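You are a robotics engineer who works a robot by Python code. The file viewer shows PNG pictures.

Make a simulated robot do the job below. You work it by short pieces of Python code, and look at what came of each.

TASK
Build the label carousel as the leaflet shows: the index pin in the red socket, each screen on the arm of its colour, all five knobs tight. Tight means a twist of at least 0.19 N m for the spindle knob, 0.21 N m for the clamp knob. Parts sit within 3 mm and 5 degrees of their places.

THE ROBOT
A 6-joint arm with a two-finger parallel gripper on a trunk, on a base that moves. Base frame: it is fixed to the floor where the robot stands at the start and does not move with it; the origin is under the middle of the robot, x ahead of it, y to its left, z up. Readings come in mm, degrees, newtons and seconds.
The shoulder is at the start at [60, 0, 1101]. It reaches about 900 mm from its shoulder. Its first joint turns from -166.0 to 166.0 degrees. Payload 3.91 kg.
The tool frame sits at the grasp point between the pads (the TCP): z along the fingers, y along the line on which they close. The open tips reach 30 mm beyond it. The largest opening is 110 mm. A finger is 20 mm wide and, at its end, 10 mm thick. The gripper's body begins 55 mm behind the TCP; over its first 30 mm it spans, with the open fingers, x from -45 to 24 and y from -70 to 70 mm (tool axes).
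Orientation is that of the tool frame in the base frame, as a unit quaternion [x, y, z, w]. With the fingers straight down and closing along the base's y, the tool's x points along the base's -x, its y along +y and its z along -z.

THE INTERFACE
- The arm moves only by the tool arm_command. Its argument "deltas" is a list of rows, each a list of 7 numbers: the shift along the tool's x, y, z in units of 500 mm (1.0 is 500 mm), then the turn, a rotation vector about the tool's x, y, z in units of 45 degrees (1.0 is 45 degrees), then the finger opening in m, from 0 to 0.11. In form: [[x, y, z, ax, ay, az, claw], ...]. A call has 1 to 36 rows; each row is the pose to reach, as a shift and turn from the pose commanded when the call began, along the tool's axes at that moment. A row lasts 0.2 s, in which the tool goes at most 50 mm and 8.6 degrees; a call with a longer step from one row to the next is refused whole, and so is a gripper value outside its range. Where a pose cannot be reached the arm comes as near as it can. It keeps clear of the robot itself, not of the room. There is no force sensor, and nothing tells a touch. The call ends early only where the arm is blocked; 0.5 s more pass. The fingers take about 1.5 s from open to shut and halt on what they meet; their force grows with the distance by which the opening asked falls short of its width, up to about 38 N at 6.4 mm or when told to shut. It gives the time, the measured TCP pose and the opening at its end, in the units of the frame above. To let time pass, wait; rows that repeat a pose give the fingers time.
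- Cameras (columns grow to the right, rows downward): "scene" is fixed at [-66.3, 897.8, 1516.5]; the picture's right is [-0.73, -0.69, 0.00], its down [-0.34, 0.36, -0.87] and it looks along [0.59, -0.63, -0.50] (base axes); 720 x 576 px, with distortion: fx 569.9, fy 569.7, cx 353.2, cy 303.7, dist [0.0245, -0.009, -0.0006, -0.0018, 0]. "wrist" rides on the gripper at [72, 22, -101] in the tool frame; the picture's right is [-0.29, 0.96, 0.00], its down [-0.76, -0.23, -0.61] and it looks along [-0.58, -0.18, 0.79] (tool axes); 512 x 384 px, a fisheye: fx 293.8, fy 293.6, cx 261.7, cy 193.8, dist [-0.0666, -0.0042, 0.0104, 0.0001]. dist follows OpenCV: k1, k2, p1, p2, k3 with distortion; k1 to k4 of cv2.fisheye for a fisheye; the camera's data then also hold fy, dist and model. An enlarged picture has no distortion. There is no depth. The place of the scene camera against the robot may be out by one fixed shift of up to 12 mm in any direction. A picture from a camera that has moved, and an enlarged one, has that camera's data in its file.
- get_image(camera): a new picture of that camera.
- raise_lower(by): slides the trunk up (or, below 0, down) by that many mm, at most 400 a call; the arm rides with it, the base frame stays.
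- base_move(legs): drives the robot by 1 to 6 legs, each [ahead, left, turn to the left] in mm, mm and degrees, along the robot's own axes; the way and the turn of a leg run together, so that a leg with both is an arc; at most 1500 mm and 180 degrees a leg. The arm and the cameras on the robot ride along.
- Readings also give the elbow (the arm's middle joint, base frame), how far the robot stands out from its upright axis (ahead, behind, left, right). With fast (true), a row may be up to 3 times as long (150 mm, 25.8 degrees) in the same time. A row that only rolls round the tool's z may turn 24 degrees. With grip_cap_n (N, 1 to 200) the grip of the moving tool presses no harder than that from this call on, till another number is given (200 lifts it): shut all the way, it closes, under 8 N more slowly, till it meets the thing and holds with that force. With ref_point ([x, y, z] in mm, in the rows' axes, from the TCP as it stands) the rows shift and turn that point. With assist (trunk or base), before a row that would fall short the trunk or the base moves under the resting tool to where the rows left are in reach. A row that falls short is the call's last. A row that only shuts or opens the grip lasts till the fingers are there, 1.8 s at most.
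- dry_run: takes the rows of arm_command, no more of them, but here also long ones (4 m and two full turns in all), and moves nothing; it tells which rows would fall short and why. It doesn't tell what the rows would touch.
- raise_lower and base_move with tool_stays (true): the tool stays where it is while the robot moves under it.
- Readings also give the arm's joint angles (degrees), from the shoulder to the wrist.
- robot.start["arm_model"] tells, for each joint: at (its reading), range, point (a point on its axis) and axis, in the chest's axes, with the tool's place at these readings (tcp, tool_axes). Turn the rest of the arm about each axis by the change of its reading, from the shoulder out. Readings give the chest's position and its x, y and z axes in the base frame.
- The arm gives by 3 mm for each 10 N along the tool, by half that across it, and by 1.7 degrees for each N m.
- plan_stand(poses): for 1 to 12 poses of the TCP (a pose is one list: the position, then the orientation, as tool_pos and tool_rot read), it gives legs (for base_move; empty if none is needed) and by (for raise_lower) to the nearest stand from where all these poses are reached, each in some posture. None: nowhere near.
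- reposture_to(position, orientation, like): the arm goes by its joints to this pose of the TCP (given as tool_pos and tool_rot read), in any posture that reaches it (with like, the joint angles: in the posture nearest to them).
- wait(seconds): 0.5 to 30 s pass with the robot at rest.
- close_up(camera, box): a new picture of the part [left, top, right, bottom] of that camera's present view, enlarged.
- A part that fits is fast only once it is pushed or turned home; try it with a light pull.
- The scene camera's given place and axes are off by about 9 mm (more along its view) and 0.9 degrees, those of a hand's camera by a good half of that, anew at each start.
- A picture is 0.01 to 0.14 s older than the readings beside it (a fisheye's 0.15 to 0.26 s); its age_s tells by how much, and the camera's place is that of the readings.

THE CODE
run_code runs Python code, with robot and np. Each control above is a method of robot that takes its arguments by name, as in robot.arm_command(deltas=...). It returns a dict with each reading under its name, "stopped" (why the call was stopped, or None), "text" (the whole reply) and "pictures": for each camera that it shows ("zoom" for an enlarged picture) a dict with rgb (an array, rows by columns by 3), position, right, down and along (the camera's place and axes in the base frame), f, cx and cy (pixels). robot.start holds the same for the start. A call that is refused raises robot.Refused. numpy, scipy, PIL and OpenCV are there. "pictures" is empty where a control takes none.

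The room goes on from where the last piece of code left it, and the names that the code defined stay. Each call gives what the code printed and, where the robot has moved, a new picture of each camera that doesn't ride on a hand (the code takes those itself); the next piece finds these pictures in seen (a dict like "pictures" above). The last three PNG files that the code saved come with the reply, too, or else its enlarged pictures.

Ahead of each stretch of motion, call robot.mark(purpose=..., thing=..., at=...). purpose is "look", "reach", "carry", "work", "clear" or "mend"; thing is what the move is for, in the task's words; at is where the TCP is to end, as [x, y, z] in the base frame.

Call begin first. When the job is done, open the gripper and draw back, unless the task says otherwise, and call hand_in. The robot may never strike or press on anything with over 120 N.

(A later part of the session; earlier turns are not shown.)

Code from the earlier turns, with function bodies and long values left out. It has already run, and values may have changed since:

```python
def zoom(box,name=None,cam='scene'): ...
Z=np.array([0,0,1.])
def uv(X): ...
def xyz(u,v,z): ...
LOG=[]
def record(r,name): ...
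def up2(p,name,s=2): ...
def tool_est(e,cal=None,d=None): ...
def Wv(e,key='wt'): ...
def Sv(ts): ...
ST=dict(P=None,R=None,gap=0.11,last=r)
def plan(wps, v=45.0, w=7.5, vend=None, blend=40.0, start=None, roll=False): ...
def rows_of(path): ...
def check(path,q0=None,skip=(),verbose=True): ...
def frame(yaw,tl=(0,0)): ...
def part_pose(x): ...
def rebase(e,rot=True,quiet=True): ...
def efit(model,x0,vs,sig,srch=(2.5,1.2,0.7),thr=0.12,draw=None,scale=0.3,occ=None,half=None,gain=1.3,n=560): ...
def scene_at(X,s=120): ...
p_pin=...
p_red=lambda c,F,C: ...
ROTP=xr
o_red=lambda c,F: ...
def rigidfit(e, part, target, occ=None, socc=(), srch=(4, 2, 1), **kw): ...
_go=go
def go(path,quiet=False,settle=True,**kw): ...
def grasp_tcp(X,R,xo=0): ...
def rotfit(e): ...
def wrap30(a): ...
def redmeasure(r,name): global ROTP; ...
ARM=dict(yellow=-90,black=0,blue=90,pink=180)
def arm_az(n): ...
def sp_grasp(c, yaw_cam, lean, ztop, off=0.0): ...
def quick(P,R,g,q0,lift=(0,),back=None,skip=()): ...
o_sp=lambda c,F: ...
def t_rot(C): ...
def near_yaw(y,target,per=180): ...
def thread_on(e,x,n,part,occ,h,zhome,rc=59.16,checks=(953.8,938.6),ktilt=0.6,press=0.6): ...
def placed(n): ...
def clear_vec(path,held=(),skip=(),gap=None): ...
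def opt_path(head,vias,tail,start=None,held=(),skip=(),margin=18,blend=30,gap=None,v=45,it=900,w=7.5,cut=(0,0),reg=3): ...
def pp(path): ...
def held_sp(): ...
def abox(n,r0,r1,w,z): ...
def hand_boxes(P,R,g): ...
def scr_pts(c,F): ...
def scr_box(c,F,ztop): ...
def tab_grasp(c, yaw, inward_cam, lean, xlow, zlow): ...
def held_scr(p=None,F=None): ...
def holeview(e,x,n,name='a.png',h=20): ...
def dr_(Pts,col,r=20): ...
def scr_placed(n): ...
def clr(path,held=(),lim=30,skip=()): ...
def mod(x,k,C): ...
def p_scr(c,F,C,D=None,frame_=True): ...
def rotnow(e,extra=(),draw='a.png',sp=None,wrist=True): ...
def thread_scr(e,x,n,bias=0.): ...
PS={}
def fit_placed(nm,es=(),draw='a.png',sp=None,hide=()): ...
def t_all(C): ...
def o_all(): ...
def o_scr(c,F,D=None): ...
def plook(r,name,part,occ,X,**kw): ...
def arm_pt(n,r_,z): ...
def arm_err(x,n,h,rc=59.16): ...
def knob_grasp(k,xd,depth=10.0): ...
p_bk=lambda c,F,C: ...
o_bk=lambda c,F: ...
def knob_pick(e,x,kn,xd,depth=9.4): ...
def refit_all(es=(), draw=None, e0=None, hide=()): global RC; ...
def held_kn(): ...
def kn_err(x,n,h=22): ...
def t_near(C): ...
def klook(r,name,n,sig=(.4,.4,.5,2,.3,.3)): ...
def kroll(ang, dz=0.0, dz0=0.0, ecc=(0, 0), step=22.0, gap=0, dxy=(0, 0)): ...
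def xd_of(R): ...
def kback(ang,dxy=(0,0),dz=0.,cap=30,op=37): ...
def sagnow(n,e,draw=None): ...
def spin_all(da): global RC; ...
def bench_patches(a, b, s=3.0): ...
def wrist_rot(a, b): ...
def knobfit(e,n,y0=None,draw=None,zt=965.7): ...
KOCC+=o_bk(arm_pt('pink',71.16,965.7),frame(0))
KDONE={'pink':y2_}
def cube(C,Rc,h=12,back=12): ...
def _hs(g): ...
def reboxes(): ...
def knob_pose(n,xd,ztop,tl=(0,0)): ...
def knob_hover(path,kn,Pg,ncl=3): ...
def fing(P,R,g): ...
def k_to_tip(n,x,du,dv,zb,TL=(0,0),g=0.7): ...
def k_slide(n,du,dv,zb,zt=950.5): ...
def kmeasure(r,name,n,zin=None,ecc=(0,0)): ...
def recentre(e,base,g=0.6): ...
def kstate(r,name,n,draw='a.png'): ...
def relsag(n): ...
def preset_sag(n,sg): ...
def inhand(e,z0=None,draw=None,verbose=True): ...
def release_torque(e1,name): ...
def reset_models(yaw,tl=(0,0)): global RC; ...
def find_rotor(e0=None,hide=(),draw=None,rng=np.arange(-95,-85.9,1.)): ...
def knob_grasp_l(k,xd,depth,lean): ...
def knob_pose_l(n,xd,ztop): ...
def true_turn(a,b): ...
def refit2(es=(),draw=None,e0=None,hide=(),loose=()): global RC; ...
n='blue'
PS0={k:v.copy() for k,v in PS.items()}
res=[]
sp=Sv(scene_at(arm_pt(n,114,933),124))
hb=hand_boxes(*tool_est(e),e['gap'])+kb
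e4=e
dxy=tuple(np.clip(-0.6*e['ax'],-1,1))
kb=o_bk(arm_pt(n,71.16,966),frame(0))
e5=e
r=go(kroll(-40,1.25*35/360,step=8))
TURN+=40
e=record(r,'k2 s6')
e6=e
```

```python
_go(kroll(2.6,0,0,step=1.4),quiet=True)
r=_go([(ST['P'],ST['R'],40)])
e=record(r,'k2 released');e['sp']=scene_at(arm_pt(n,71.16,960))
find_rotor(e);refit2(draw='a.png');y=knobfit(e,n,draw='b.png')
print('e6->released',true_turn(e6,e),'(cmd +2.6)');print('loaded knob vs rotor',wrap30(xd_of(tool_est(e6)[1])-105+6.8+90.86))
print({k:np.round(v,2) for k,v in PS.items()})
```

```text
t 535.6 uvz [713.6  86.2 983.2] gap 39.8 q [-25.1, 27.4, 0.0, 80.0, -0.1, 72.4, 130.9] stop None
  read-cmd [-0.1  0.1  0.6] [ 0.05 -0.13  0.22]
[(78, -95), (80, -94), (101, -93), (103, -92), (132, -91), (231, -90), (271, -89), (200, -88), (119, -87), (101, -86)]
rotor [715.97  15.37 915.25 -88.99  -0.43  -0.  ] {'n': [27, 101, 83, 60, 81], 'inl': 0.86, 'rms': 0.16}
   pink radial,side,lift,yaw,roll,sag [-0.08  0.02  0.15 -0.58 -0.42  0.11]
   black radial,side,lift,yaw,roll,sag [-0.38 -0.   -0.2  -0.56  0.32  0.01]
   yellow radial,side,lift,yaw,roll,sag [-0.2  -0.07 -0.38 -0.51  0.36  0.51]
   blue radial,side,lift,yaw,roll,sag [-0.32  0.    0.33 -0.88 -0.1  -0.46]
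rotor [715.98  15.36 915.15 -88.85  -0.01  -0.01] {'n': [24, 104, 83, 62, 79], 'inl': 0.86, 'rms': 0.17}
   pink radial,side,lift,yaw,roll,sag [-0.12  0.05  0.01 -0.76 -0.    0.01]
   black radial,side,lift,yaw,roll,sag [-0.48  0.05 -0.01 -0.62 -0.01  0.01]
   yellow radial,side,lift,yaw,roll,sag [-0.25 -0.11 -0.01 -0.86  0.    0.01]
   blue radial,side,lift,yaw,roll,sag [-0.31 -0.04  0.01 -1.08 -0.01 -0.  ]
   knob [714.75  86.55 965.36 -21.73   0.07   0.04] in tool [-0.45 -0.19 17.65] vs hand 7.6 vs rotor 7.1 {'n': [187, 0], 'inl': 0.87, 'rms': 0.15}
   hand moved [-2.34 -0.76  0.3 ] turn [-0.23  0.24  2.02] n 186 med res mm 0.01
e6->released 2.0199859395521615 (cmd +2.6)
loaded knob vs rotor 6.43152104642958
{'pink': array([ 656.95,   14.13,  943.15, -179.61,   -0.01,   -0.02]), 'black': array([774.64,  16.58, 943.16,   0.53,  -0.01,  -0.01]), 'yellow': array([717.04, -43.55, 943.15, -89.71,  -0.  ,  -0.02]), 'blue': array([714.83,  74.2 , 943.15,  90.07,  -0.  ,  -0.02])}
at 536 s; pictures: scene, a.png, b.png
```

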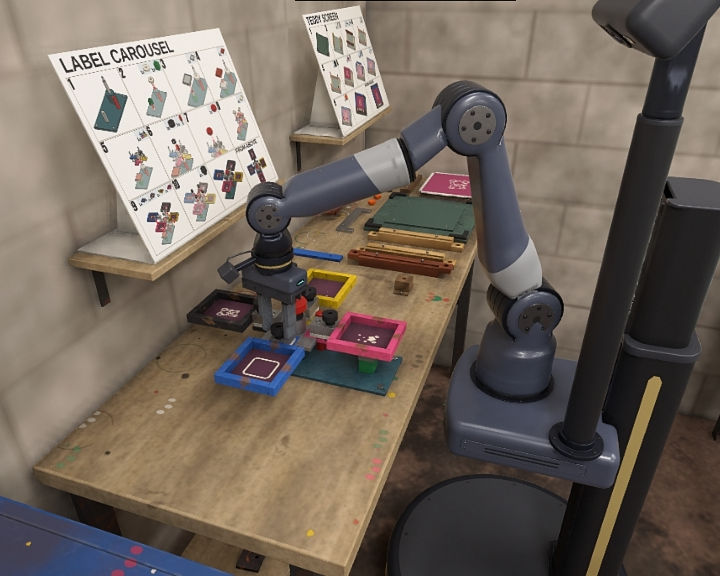

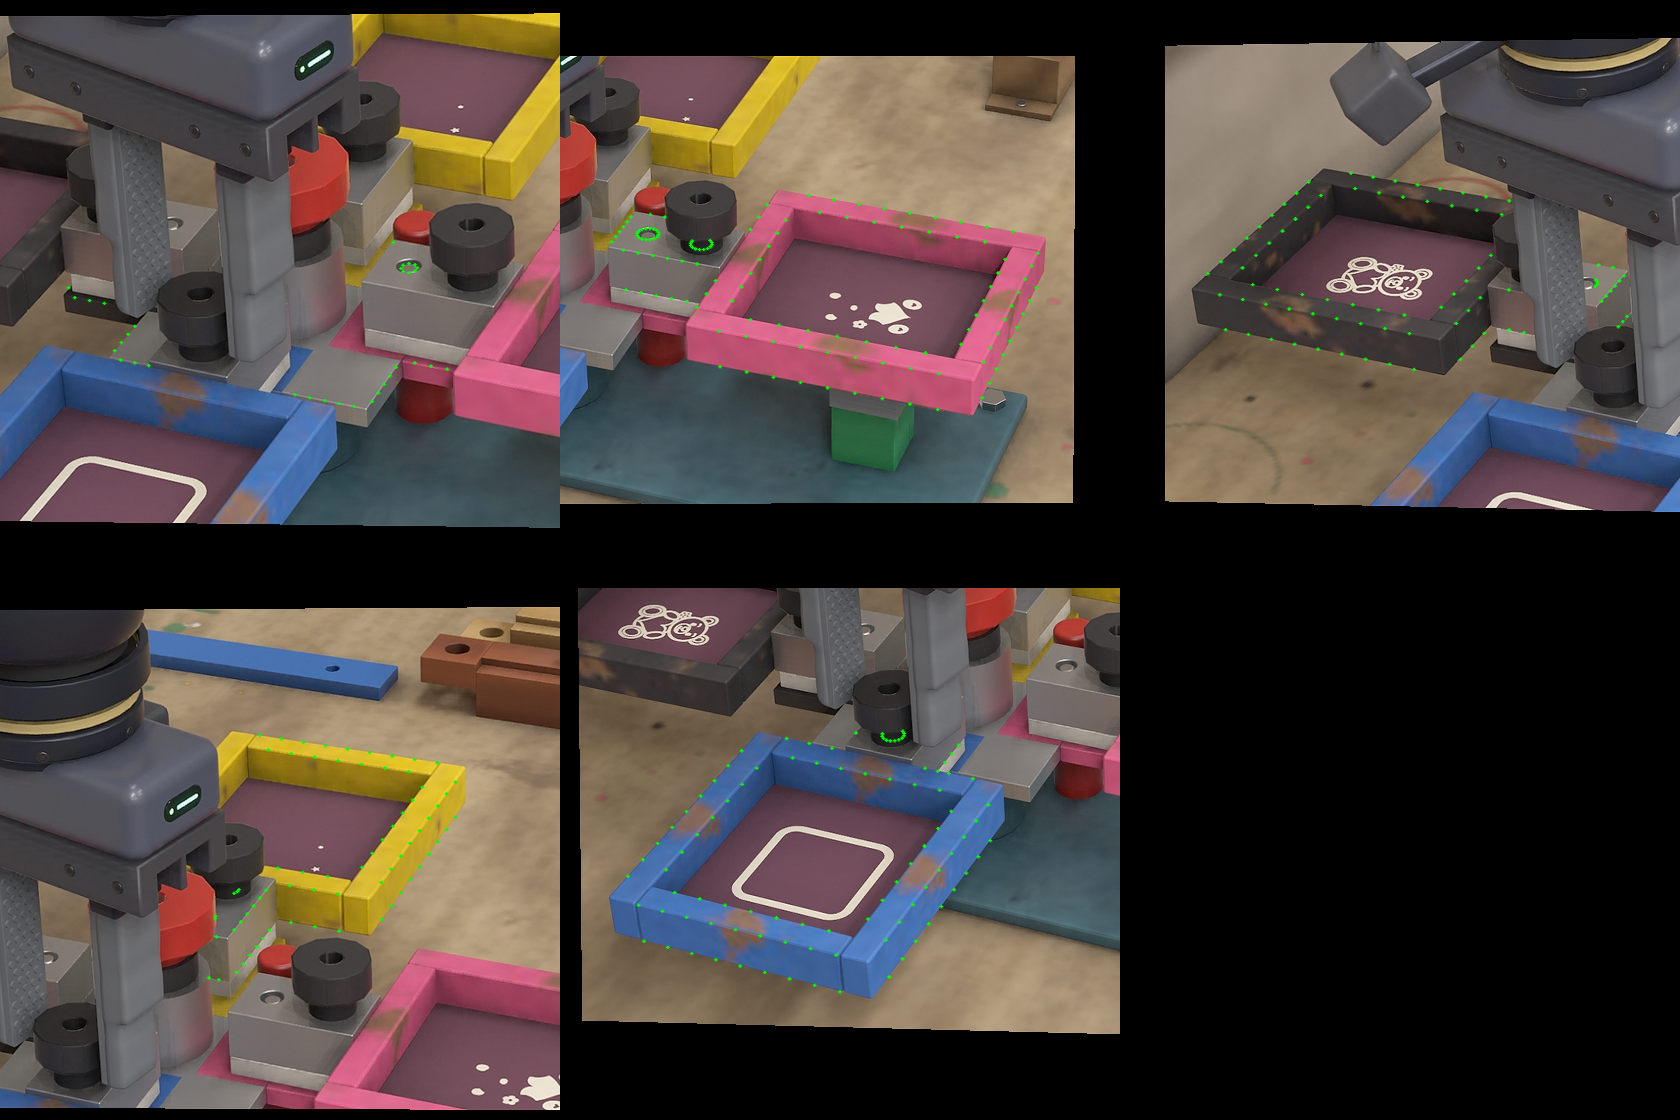

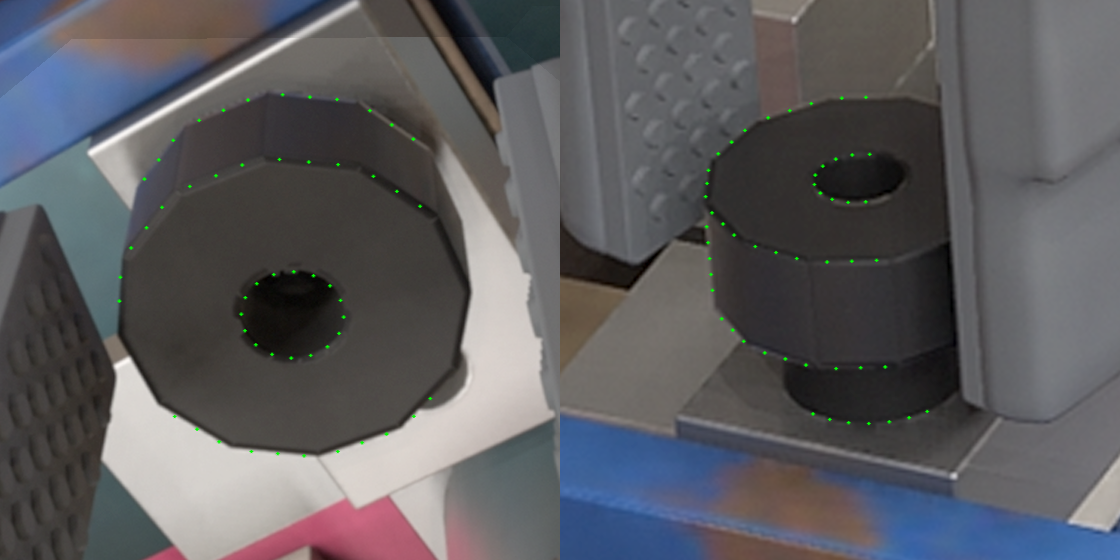

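```python
rebase(e);reboxes();P0=ST['P'];Pend=xyz(600,35,1115)
path=plan([(P0+35*Z,None,42,16),(xyz(680,72,1070),None,55),(Pend,None,70)],blend=20)
pp(path);c=check(path,skip=('stud blue',));m=clr(path[3:],lim=40);print(robot.dry_run(deltas=rows_of(path))['text'])
assert c['bad']==0 and m>8
robot.mark(purpose='clear',thing='label carousel',at=Pend.tolist())
r=go(path);e=record(r,'final');up2(e['w'],'b.png')
refit2(draw='a.png')
z=scene_at(xyz(690,0,915),90);up2(z,'c.png')
```

```text
715 86 987 x75 | 715 86 1000 x75 | 714 86 1015 x75 | 697 79 1044 x75 | 672 68 1073 x75 | 639 53 1092 x75 | 610 39 1109 x75 | 600 35 1115 x75
8 rows; bad 0 q end [-26.   4.  86.  -0.  90. 132.] j5 min 72.0 j6 131.0 132.0 dq [0. 6. 4. 0. 4. 0.] {'shelf': (43.8, 'body', 2), 'leaflet': (51.2, 'body', 2), 'knob': (27.9, 'finger', 0), 'stud black': (47.3, 'finger', 0), 'stud pink': (59.0, 'finger', 0), 'sq': (42.1, 'finger', 0), 'armU': (57.1, 'finger', 0), 'armV': (41.1, 'finger', 0), 'in black': (56.8, 'finger', 0), 'sp black': (54.5, 'finger', 0), 'in blue': (23.3, 'finger', 0), 'sp blue': (34.1, 'finger', 0), 'tab pink': (56.2, 'finger', 0), 'frame pink': (59.0, 'finger', 0), 'tab black': (43.3, 'finger', 0), 'frame black': (58.7, 'finger', 0), 'tab blue': (13.4, 'finger', 0), 'frame blue': (15.7, 'finger', 0)}
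{}
every row is in reach
t 537.8 uvz [ 597.8   33.  1116.4] gap 72.8 q [-25.9, 3.1, 0.0, 86.0, -0.2, 90.7, 131.6] stop None
  read-cmd [-2.2 -2.   1.4] [-0.28  0.04  0.17]
rotor [715.97  15.35 915.14 -88.81  -0.01  -0.02] {'n': [32, 106, 112, 85, 94], 'inl': 0.85, 'rms': 0.16}
   pink radial,side,lift,yaw,roll,sag [-0.13  0.02  0.   -0.79  0.    0.01]
   black radial,side,lift,yaw,roll,sag [-0.47  0.07 -0.02 -0.7  -0.01  0.  ]
   yellow radial,side,lift,yaw,roll,sag [-0.3  -0.12 -0.02 -0.9   0.    0.01]
   blue radial,side,lift,yaw,roll,sag [-0.41 -0.02  0.01 -1.18 -0.01  0.  ]
at 538 s; pictures: scene, b.png, a.png, c.png
```

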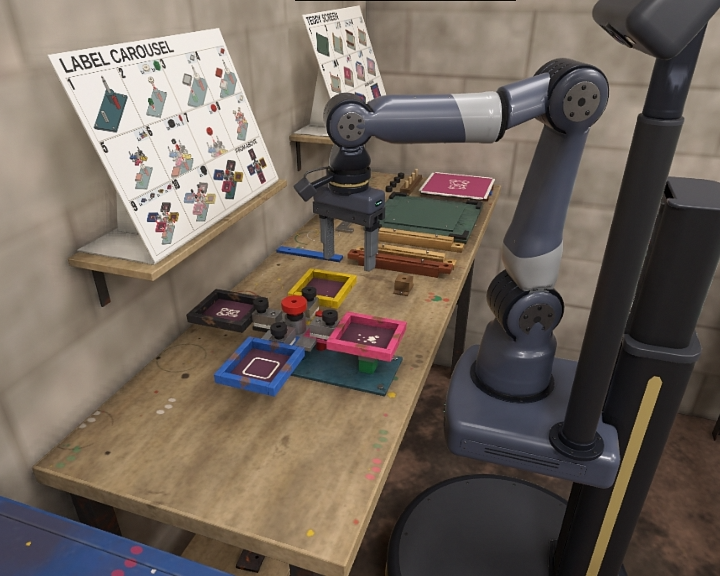

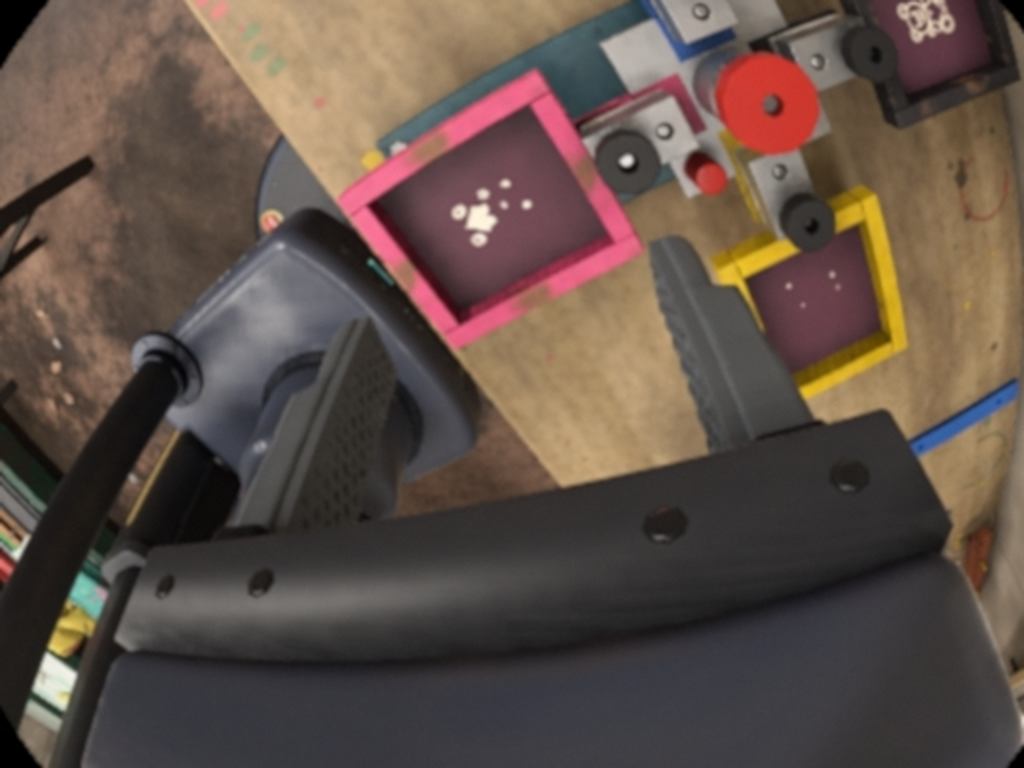

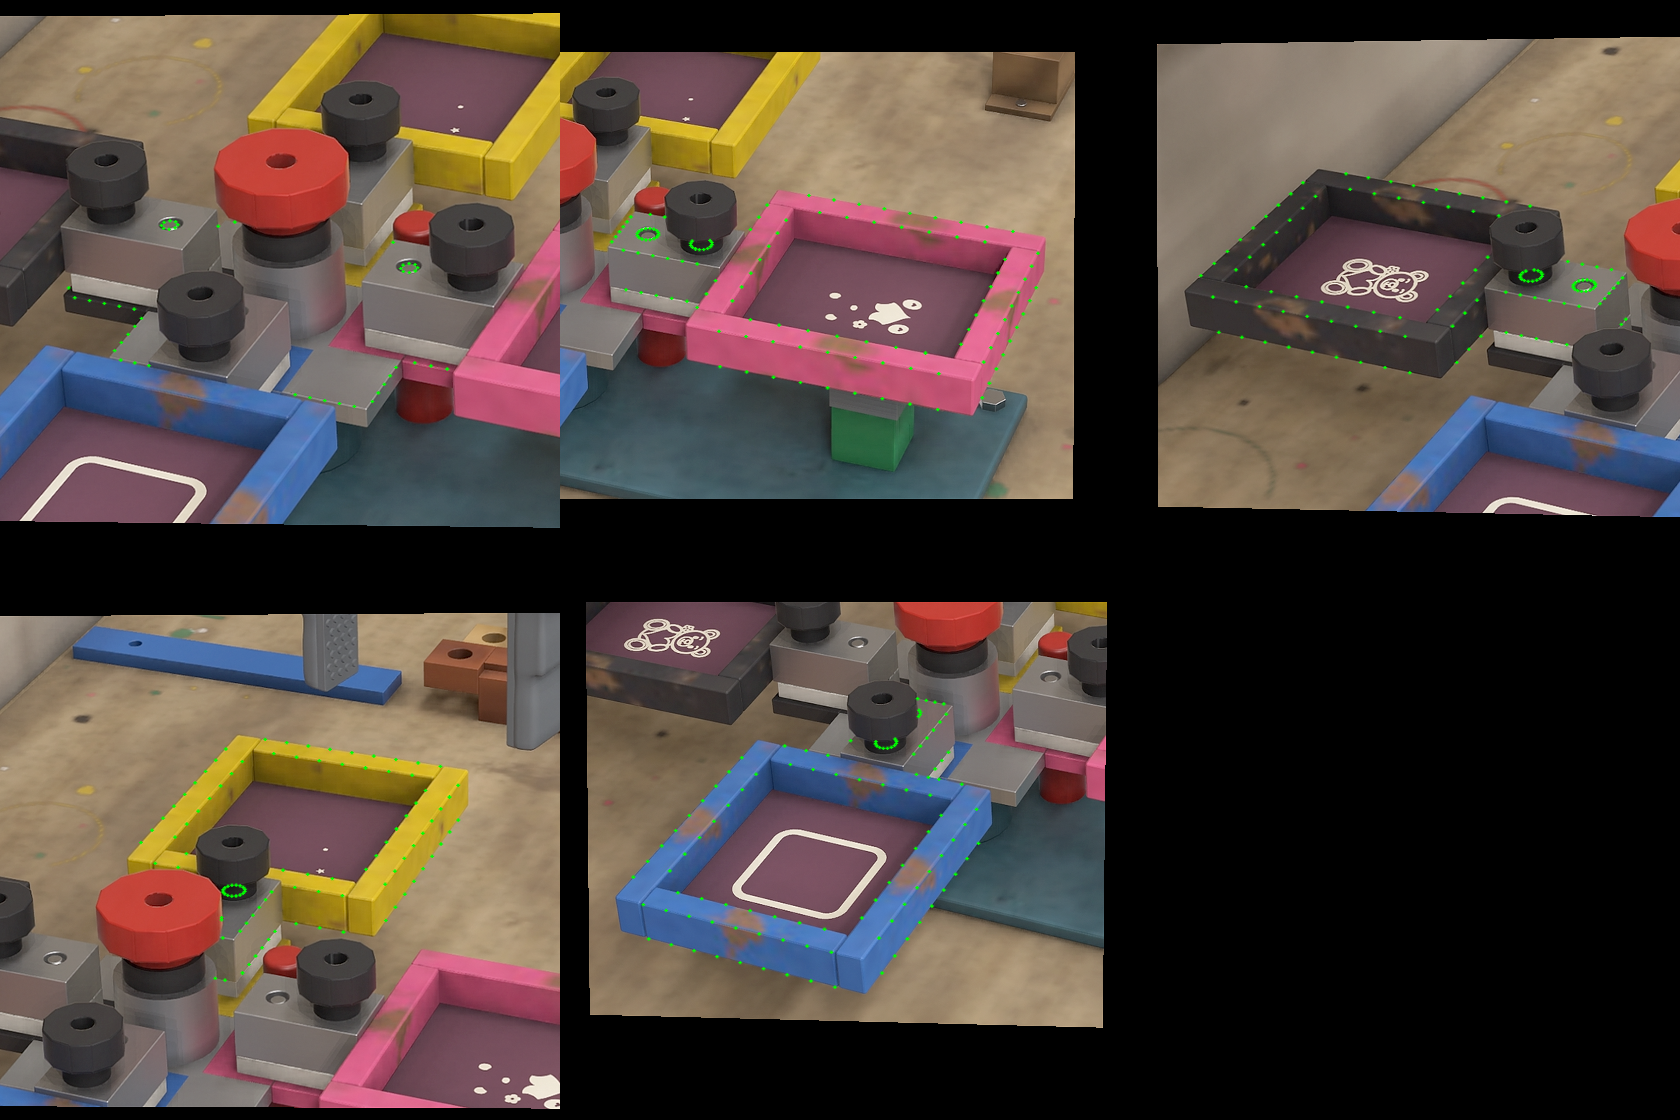

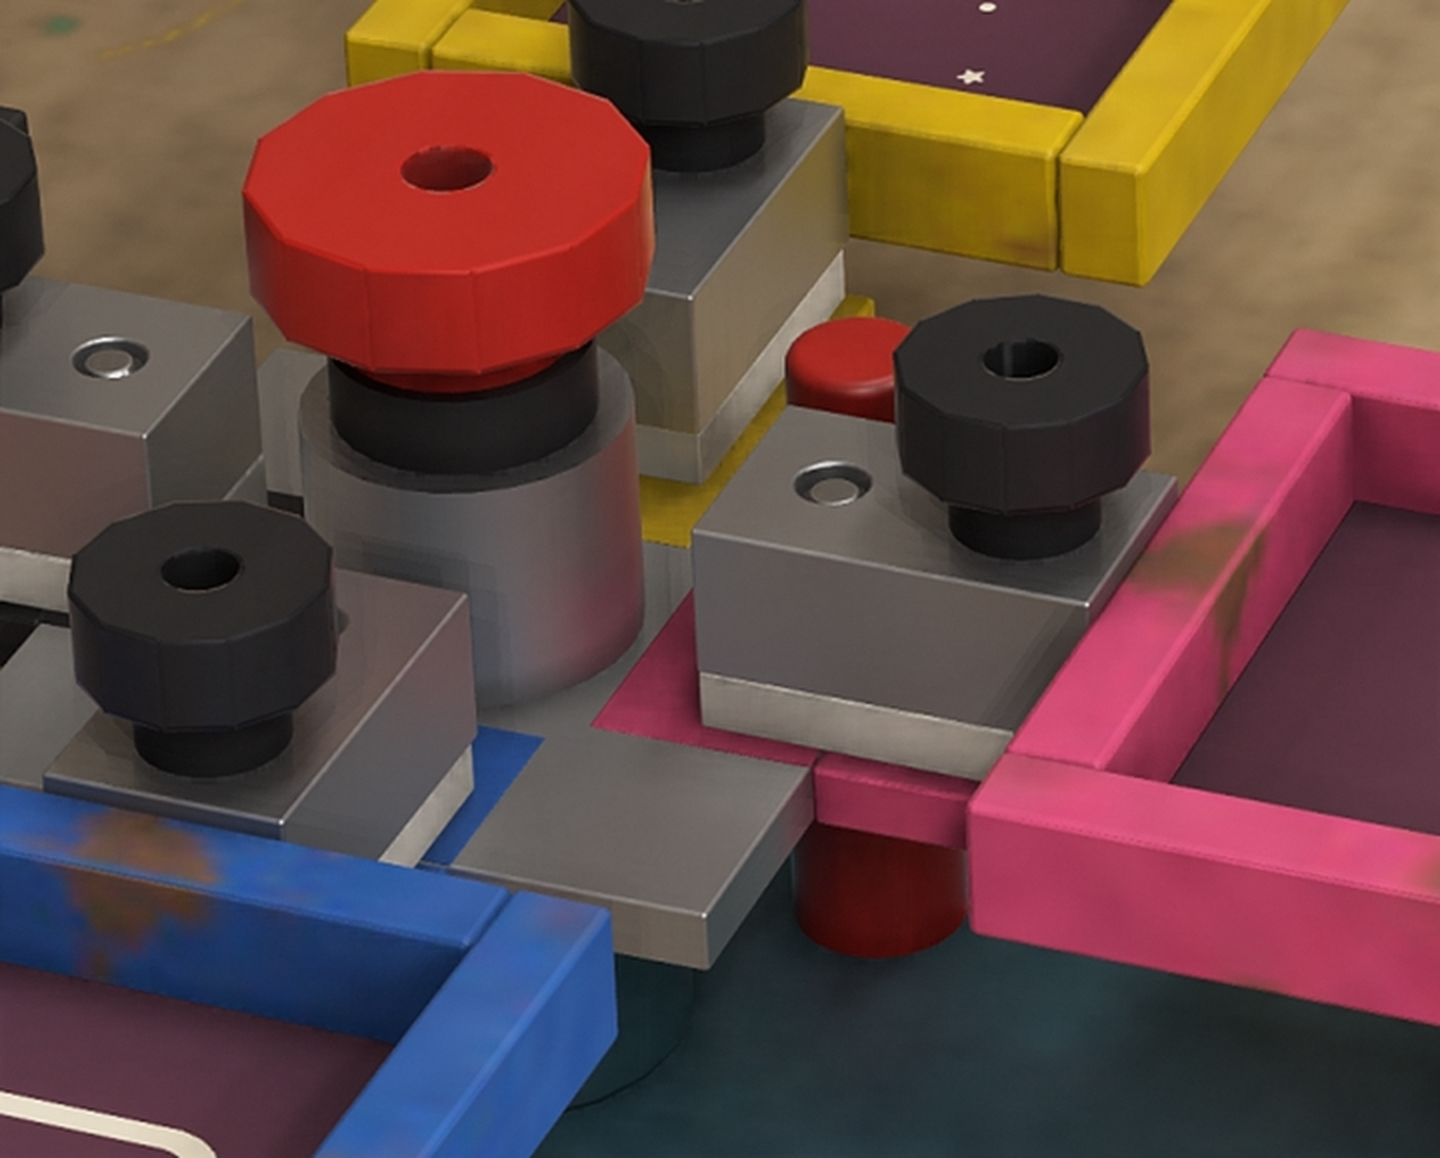

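```python
print(rigidfit(e,None,t_near,socc=o_all(),thr=.08))
print([a['name'] for a in LOG if 'red' in a['name'] or 'pin' in a['name']])
z=zoom([195,140,285,212]);up2(z,'a.png')
```

```text
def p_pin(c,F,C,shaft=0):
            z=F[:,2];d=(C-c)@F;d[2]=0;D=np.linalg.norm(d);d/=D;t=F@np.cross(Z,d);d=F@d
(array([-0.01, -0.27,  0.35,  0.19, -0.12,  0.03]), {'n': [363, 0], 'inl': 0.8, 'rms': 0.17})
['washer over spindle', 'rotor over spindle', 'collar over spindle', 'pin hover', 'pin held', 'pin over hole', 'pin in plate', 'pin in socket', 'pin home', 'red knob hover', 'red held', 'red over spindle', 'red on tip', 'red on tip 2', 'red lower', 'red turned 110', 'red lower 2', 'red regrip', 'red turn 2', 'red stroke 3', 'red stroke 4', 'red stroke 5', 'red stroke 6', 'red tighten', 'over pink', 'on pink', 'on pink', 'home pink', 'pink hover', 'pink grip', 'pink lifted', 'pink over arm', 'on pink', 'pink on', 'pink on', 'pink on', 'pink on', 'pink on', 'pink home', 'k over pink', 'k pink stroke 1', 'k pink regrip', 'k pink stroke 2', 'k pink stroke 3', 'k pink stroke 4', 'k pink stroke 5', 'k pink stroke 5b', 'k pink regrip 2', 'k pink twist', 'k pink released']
at 538 s; pictures: a.png
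```

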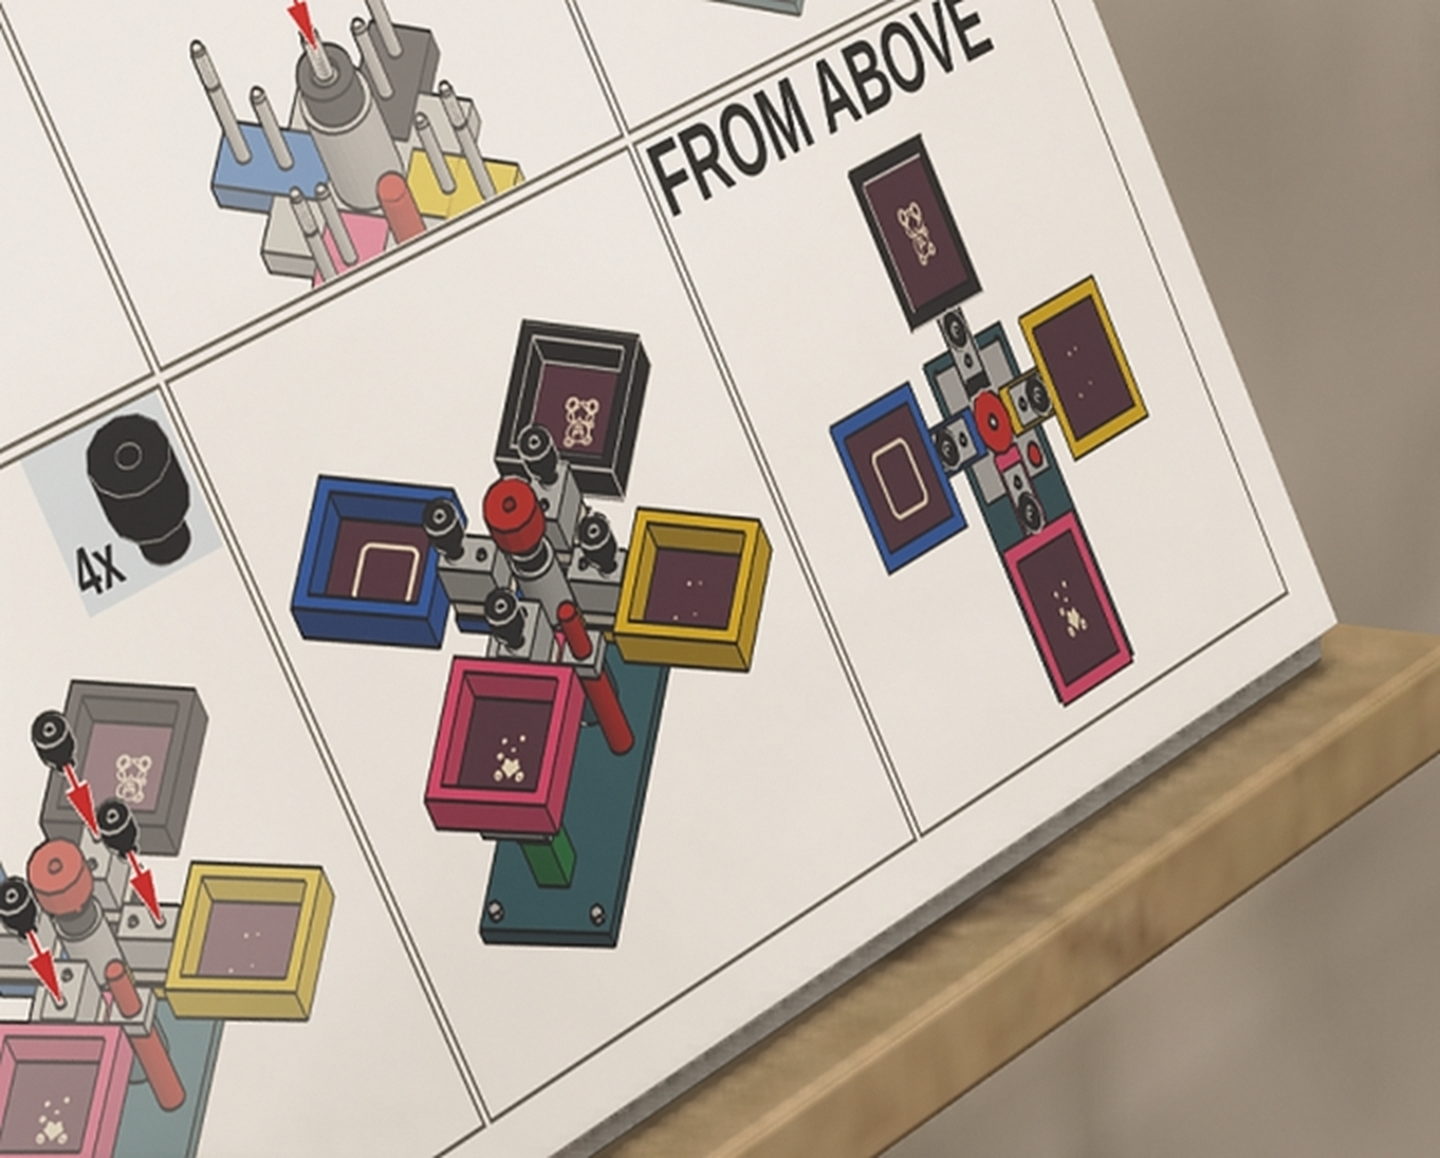

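```python
hb=hand_boxes(*tool_est(e),e['gap'])
# index pin
scr=sum([o_scr(*part_pose(v)) for v in PS.values()],[])
sp=scene_at(xyz(680,-20,935))
y,o=efit(lambda x,k,C:p_pin(*part_pose(x),C),[680.2,-20.7,939.5,0,0,0],[Wv(e),Sv(sp)],[1.5,1.5,1.5,.01,2,2],occ=hb+scr+KOCC+o_red(xyz(716.4,15.5,978),frame(0)),thr=.06,srch=(2,1,.7),draw='a.png');print('pin',y.round(2),o)
# red knob now and in an early picture after it was tightened
def redyaw(vs,occ=(),draw=None):
    res=[]
    for ya in range(0,30,5):
        y,o=efit(lambda x,k,C:p_red(*part_pose(x),C),[716.3,15.4,978,ya,0,0],vs,[.7,.7,.5,8,.2,.2],occ=list(occ)+o_red(xyz(716.3,15.4,978),frame(ya)),thr=.06,srch=(2,1,.7,.6),draw=None);res.append((sum(o['n'])-100*o['rms'],y,o))
    b=max(res,key=lambda a:a[0]);return b[1].round(2),round(b[1][3]%30,1),b[2]
print('red now',redyaw([Wv(e),Sv(scene_at(xyz(716,15,965)))],hb))
names=[a['name'] for a in LOG];i=names.index('red tighten')
for a in LOG[i+1:i+12]:
    if 'sp' in a and 'hover' not in a['name']:
        try: print(a['name'],redyaw([Wv(a),Sv(a['sp'])],hand_boxes(*tool_est(a),a['gap'])))
        except Exception as ex: print(a['name'],ex)
for k in ARM:
    kc=arm_pt(k,71.16,965.5);res=[]
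    for ya in (0,10,20):
        y,o=efit(lambda x,j,C:p_bk(*part_pose(x),C),[*uv(kc),ya,0,0],[Wv(e),Sv(scene_at(kc))],[.4,.4,.7,8,.2,.2],occ=hb+o_bk(kc,frame(ya)),thr=.06,srch=(2,1,.7));res.append((sum(o['n'])-100*o['rms'],y))
    y=max(res,key=lambda a:a[0])[1];print(k,y.round(2),'vs rotor %.1f'%wrap30(y[3]-ROTP[3]))
print(KDONE)
```

```text
pin [680.64 -21.21 939.41  -0.     1.16   0.43] {'n': [38, 17], 'inl': 0.87, 'rms': 0.14}
red now (array([716.36,  15.44, 977.9 ,   1.69,  -0.21,  -0.05]), np.float64(1.7), {'n': [61, 78], 'inl': 0.95, 'rms': 0.14})
sp2 over yellow (array([716.16,  15.74, 978.06,   1.97,  -0.1 ,  -0.02]), np.float64(2.0), {'n': [11, 80], 'inl': 0.95, 'rms': 0.18})
on yellow (array([716.08,  16.01, 978.  ,  31.03,  -0.02,  -0.07]), np.float64(1.0), {'n': [60, 82], 'inl': 0.95, 'rms': 0.17})
sp2 over yellow (array([716.35,  15.35, 977.88,   7.94,  -0.06,   0.03]), np.float64(7.9), {'n': [11, 77], 'inl': 0.94, 'rms': 0.17})
on yellow (array([716.29,  15.39, 977.86,   3.2 ,  -0.05,  -0.03]), np.float64(3.2), {'n': [7, 78], 'inl': 0.92, 'rms': 0.18})
on yellow (array([716.28,  15.5 , 977.89,   1.47,  -0.11,  -0.04]), np.float64(1.5), {'n': [0, 78], 'inl': 0.92, 'rms': 0.17})
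home yellow (array([716.37,  15.49, 977.93,  25.74,  -0.08,   0.06]), np.float64(25.7), {'n': [0, 78], 'inl': 0.89, 'rms': 0.17})
over black (array([716.13,  15.99, 978.14,   1.7 ,  -0.01,  -0.06]), np.float64(1.7), {'n': [52, 81], 'inl': 0.97, 'rms': 0.16})
yellow [717.14 -56.14 965.22   2.98   0.09  -0.06] vs rotor 1.8
black [787.07  16.65 965.44  18.13   0.1   -0.12] vs rotor -13.1
blue [714.79  86.52 965.45   7.98   0.1    0.02] vs rotor 6.8
pink [644.73  13.88 965.08  13.62   0.16  -0.02] vs rotor 12.4
{'pink': array([645.37,  19.44, 965.74, -20.85,   0.06,  -0.01]), 'black': None, 'yellow': None, 'blue': None}
at 538 s; pictures: a.png
```

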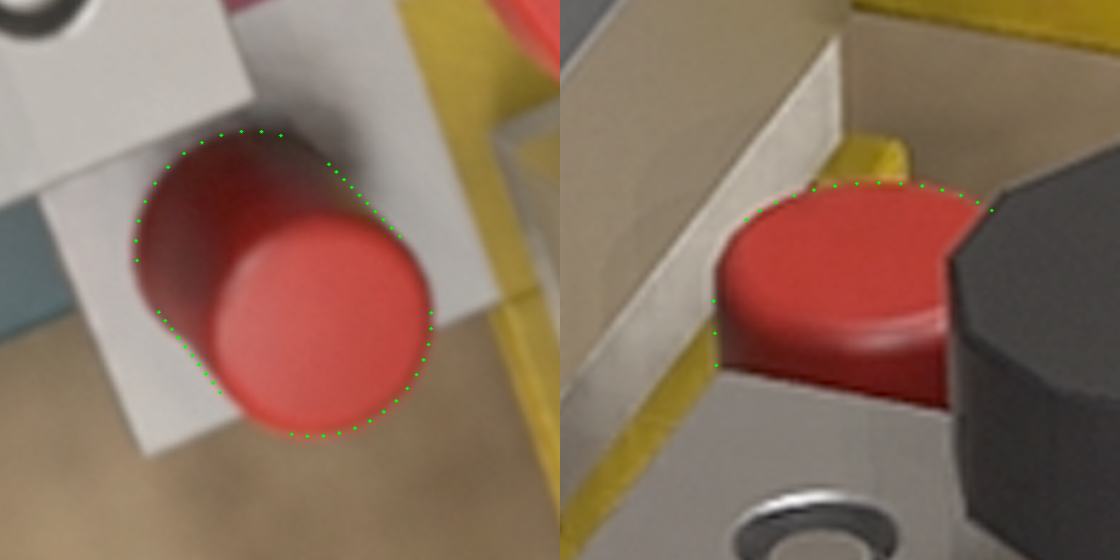

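```python
def kyaw(k,a,rot):
    c=xyz(716.3,15.4,965.4)+frame(ARM[k]+rot+90)[:,0]*71.16;res=[];hb=hand_boxes(*tool_est(a),a['gap'])
    for ya in (0,8,16,24):
        y,o=efit(lambda x,j,C:p_bk(*part_pose(x),C),[*uv(c),ya,0,0],[Wv(a)],[1,1,.2,15,.1,.1],occ=hb+o_bk(c,frame(ya))+o_red(xyz(716.4,15.5,978),frame(0)),thr=.05,srch=(2,1,.7,.6,.6),scale=.12);res.append((sum(o['n'])-100*o['rms'],y,o))
    b=max(res,key=lambda a:a[0]);return round(float(wrap30(b[1][3])),1),b[2]['n']
for a in LOG:
    if a['name'] in('k4 over yellow','k4 s1','k4 s6','k4 released','k2 over blue','k on tip blue','k down blue','k2 s1','final'):
        out={}
        for k in ('black','yellow','pink'):
            if k=='yellow' and a['name'] in('k4 over yellow','k4 s1','k4 s6'): continue
            try: out[k]=kyaw(k,a,-91.9 if a['name']=='k4 s6' else -89.5)
            except Exception as ex: out[k]=None
        print(a['name'],out)
```

```text
k4 over yellow {'black': (-13.2, [37]), 'pink': (11.0, [38])}
k4 s1 {'black': (-12.8, [38]), 'pink': (13.0, [46])}
k4 s6 {'black': (14.4, [7]), 'pink': (9.6, [53])}
k4 released {'black': (-13.1, [7]), 'yellow': (-1.8, [47]), 'pink': (11.8, [51])}
k2 over blue {'black': (-13.1, [19]), 'yellow': (-0.4, [51]), 'pink': (13.7, [49])}
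k on tip blue {'black': (-12.4, [19]), 'yellow': (-0.2, [53]), 'pink': (13.6, [45])}
k down blue {'black': (-12.7, [21]), 'yellow': (-0.0, [48]), 'pink': (-15.0, [37])}
k2 s1 {'black': (13.9, [44]), 'yellow': None, 'pink': None}
final {'black': (-7.1, [41]), 'yellow': (-0.1, [55]), 'pink': (13.4, [36])}
at 538 s; pictures: none, as the robot has not moved
```

Request:
hand_in()

```text
Handed in.
```

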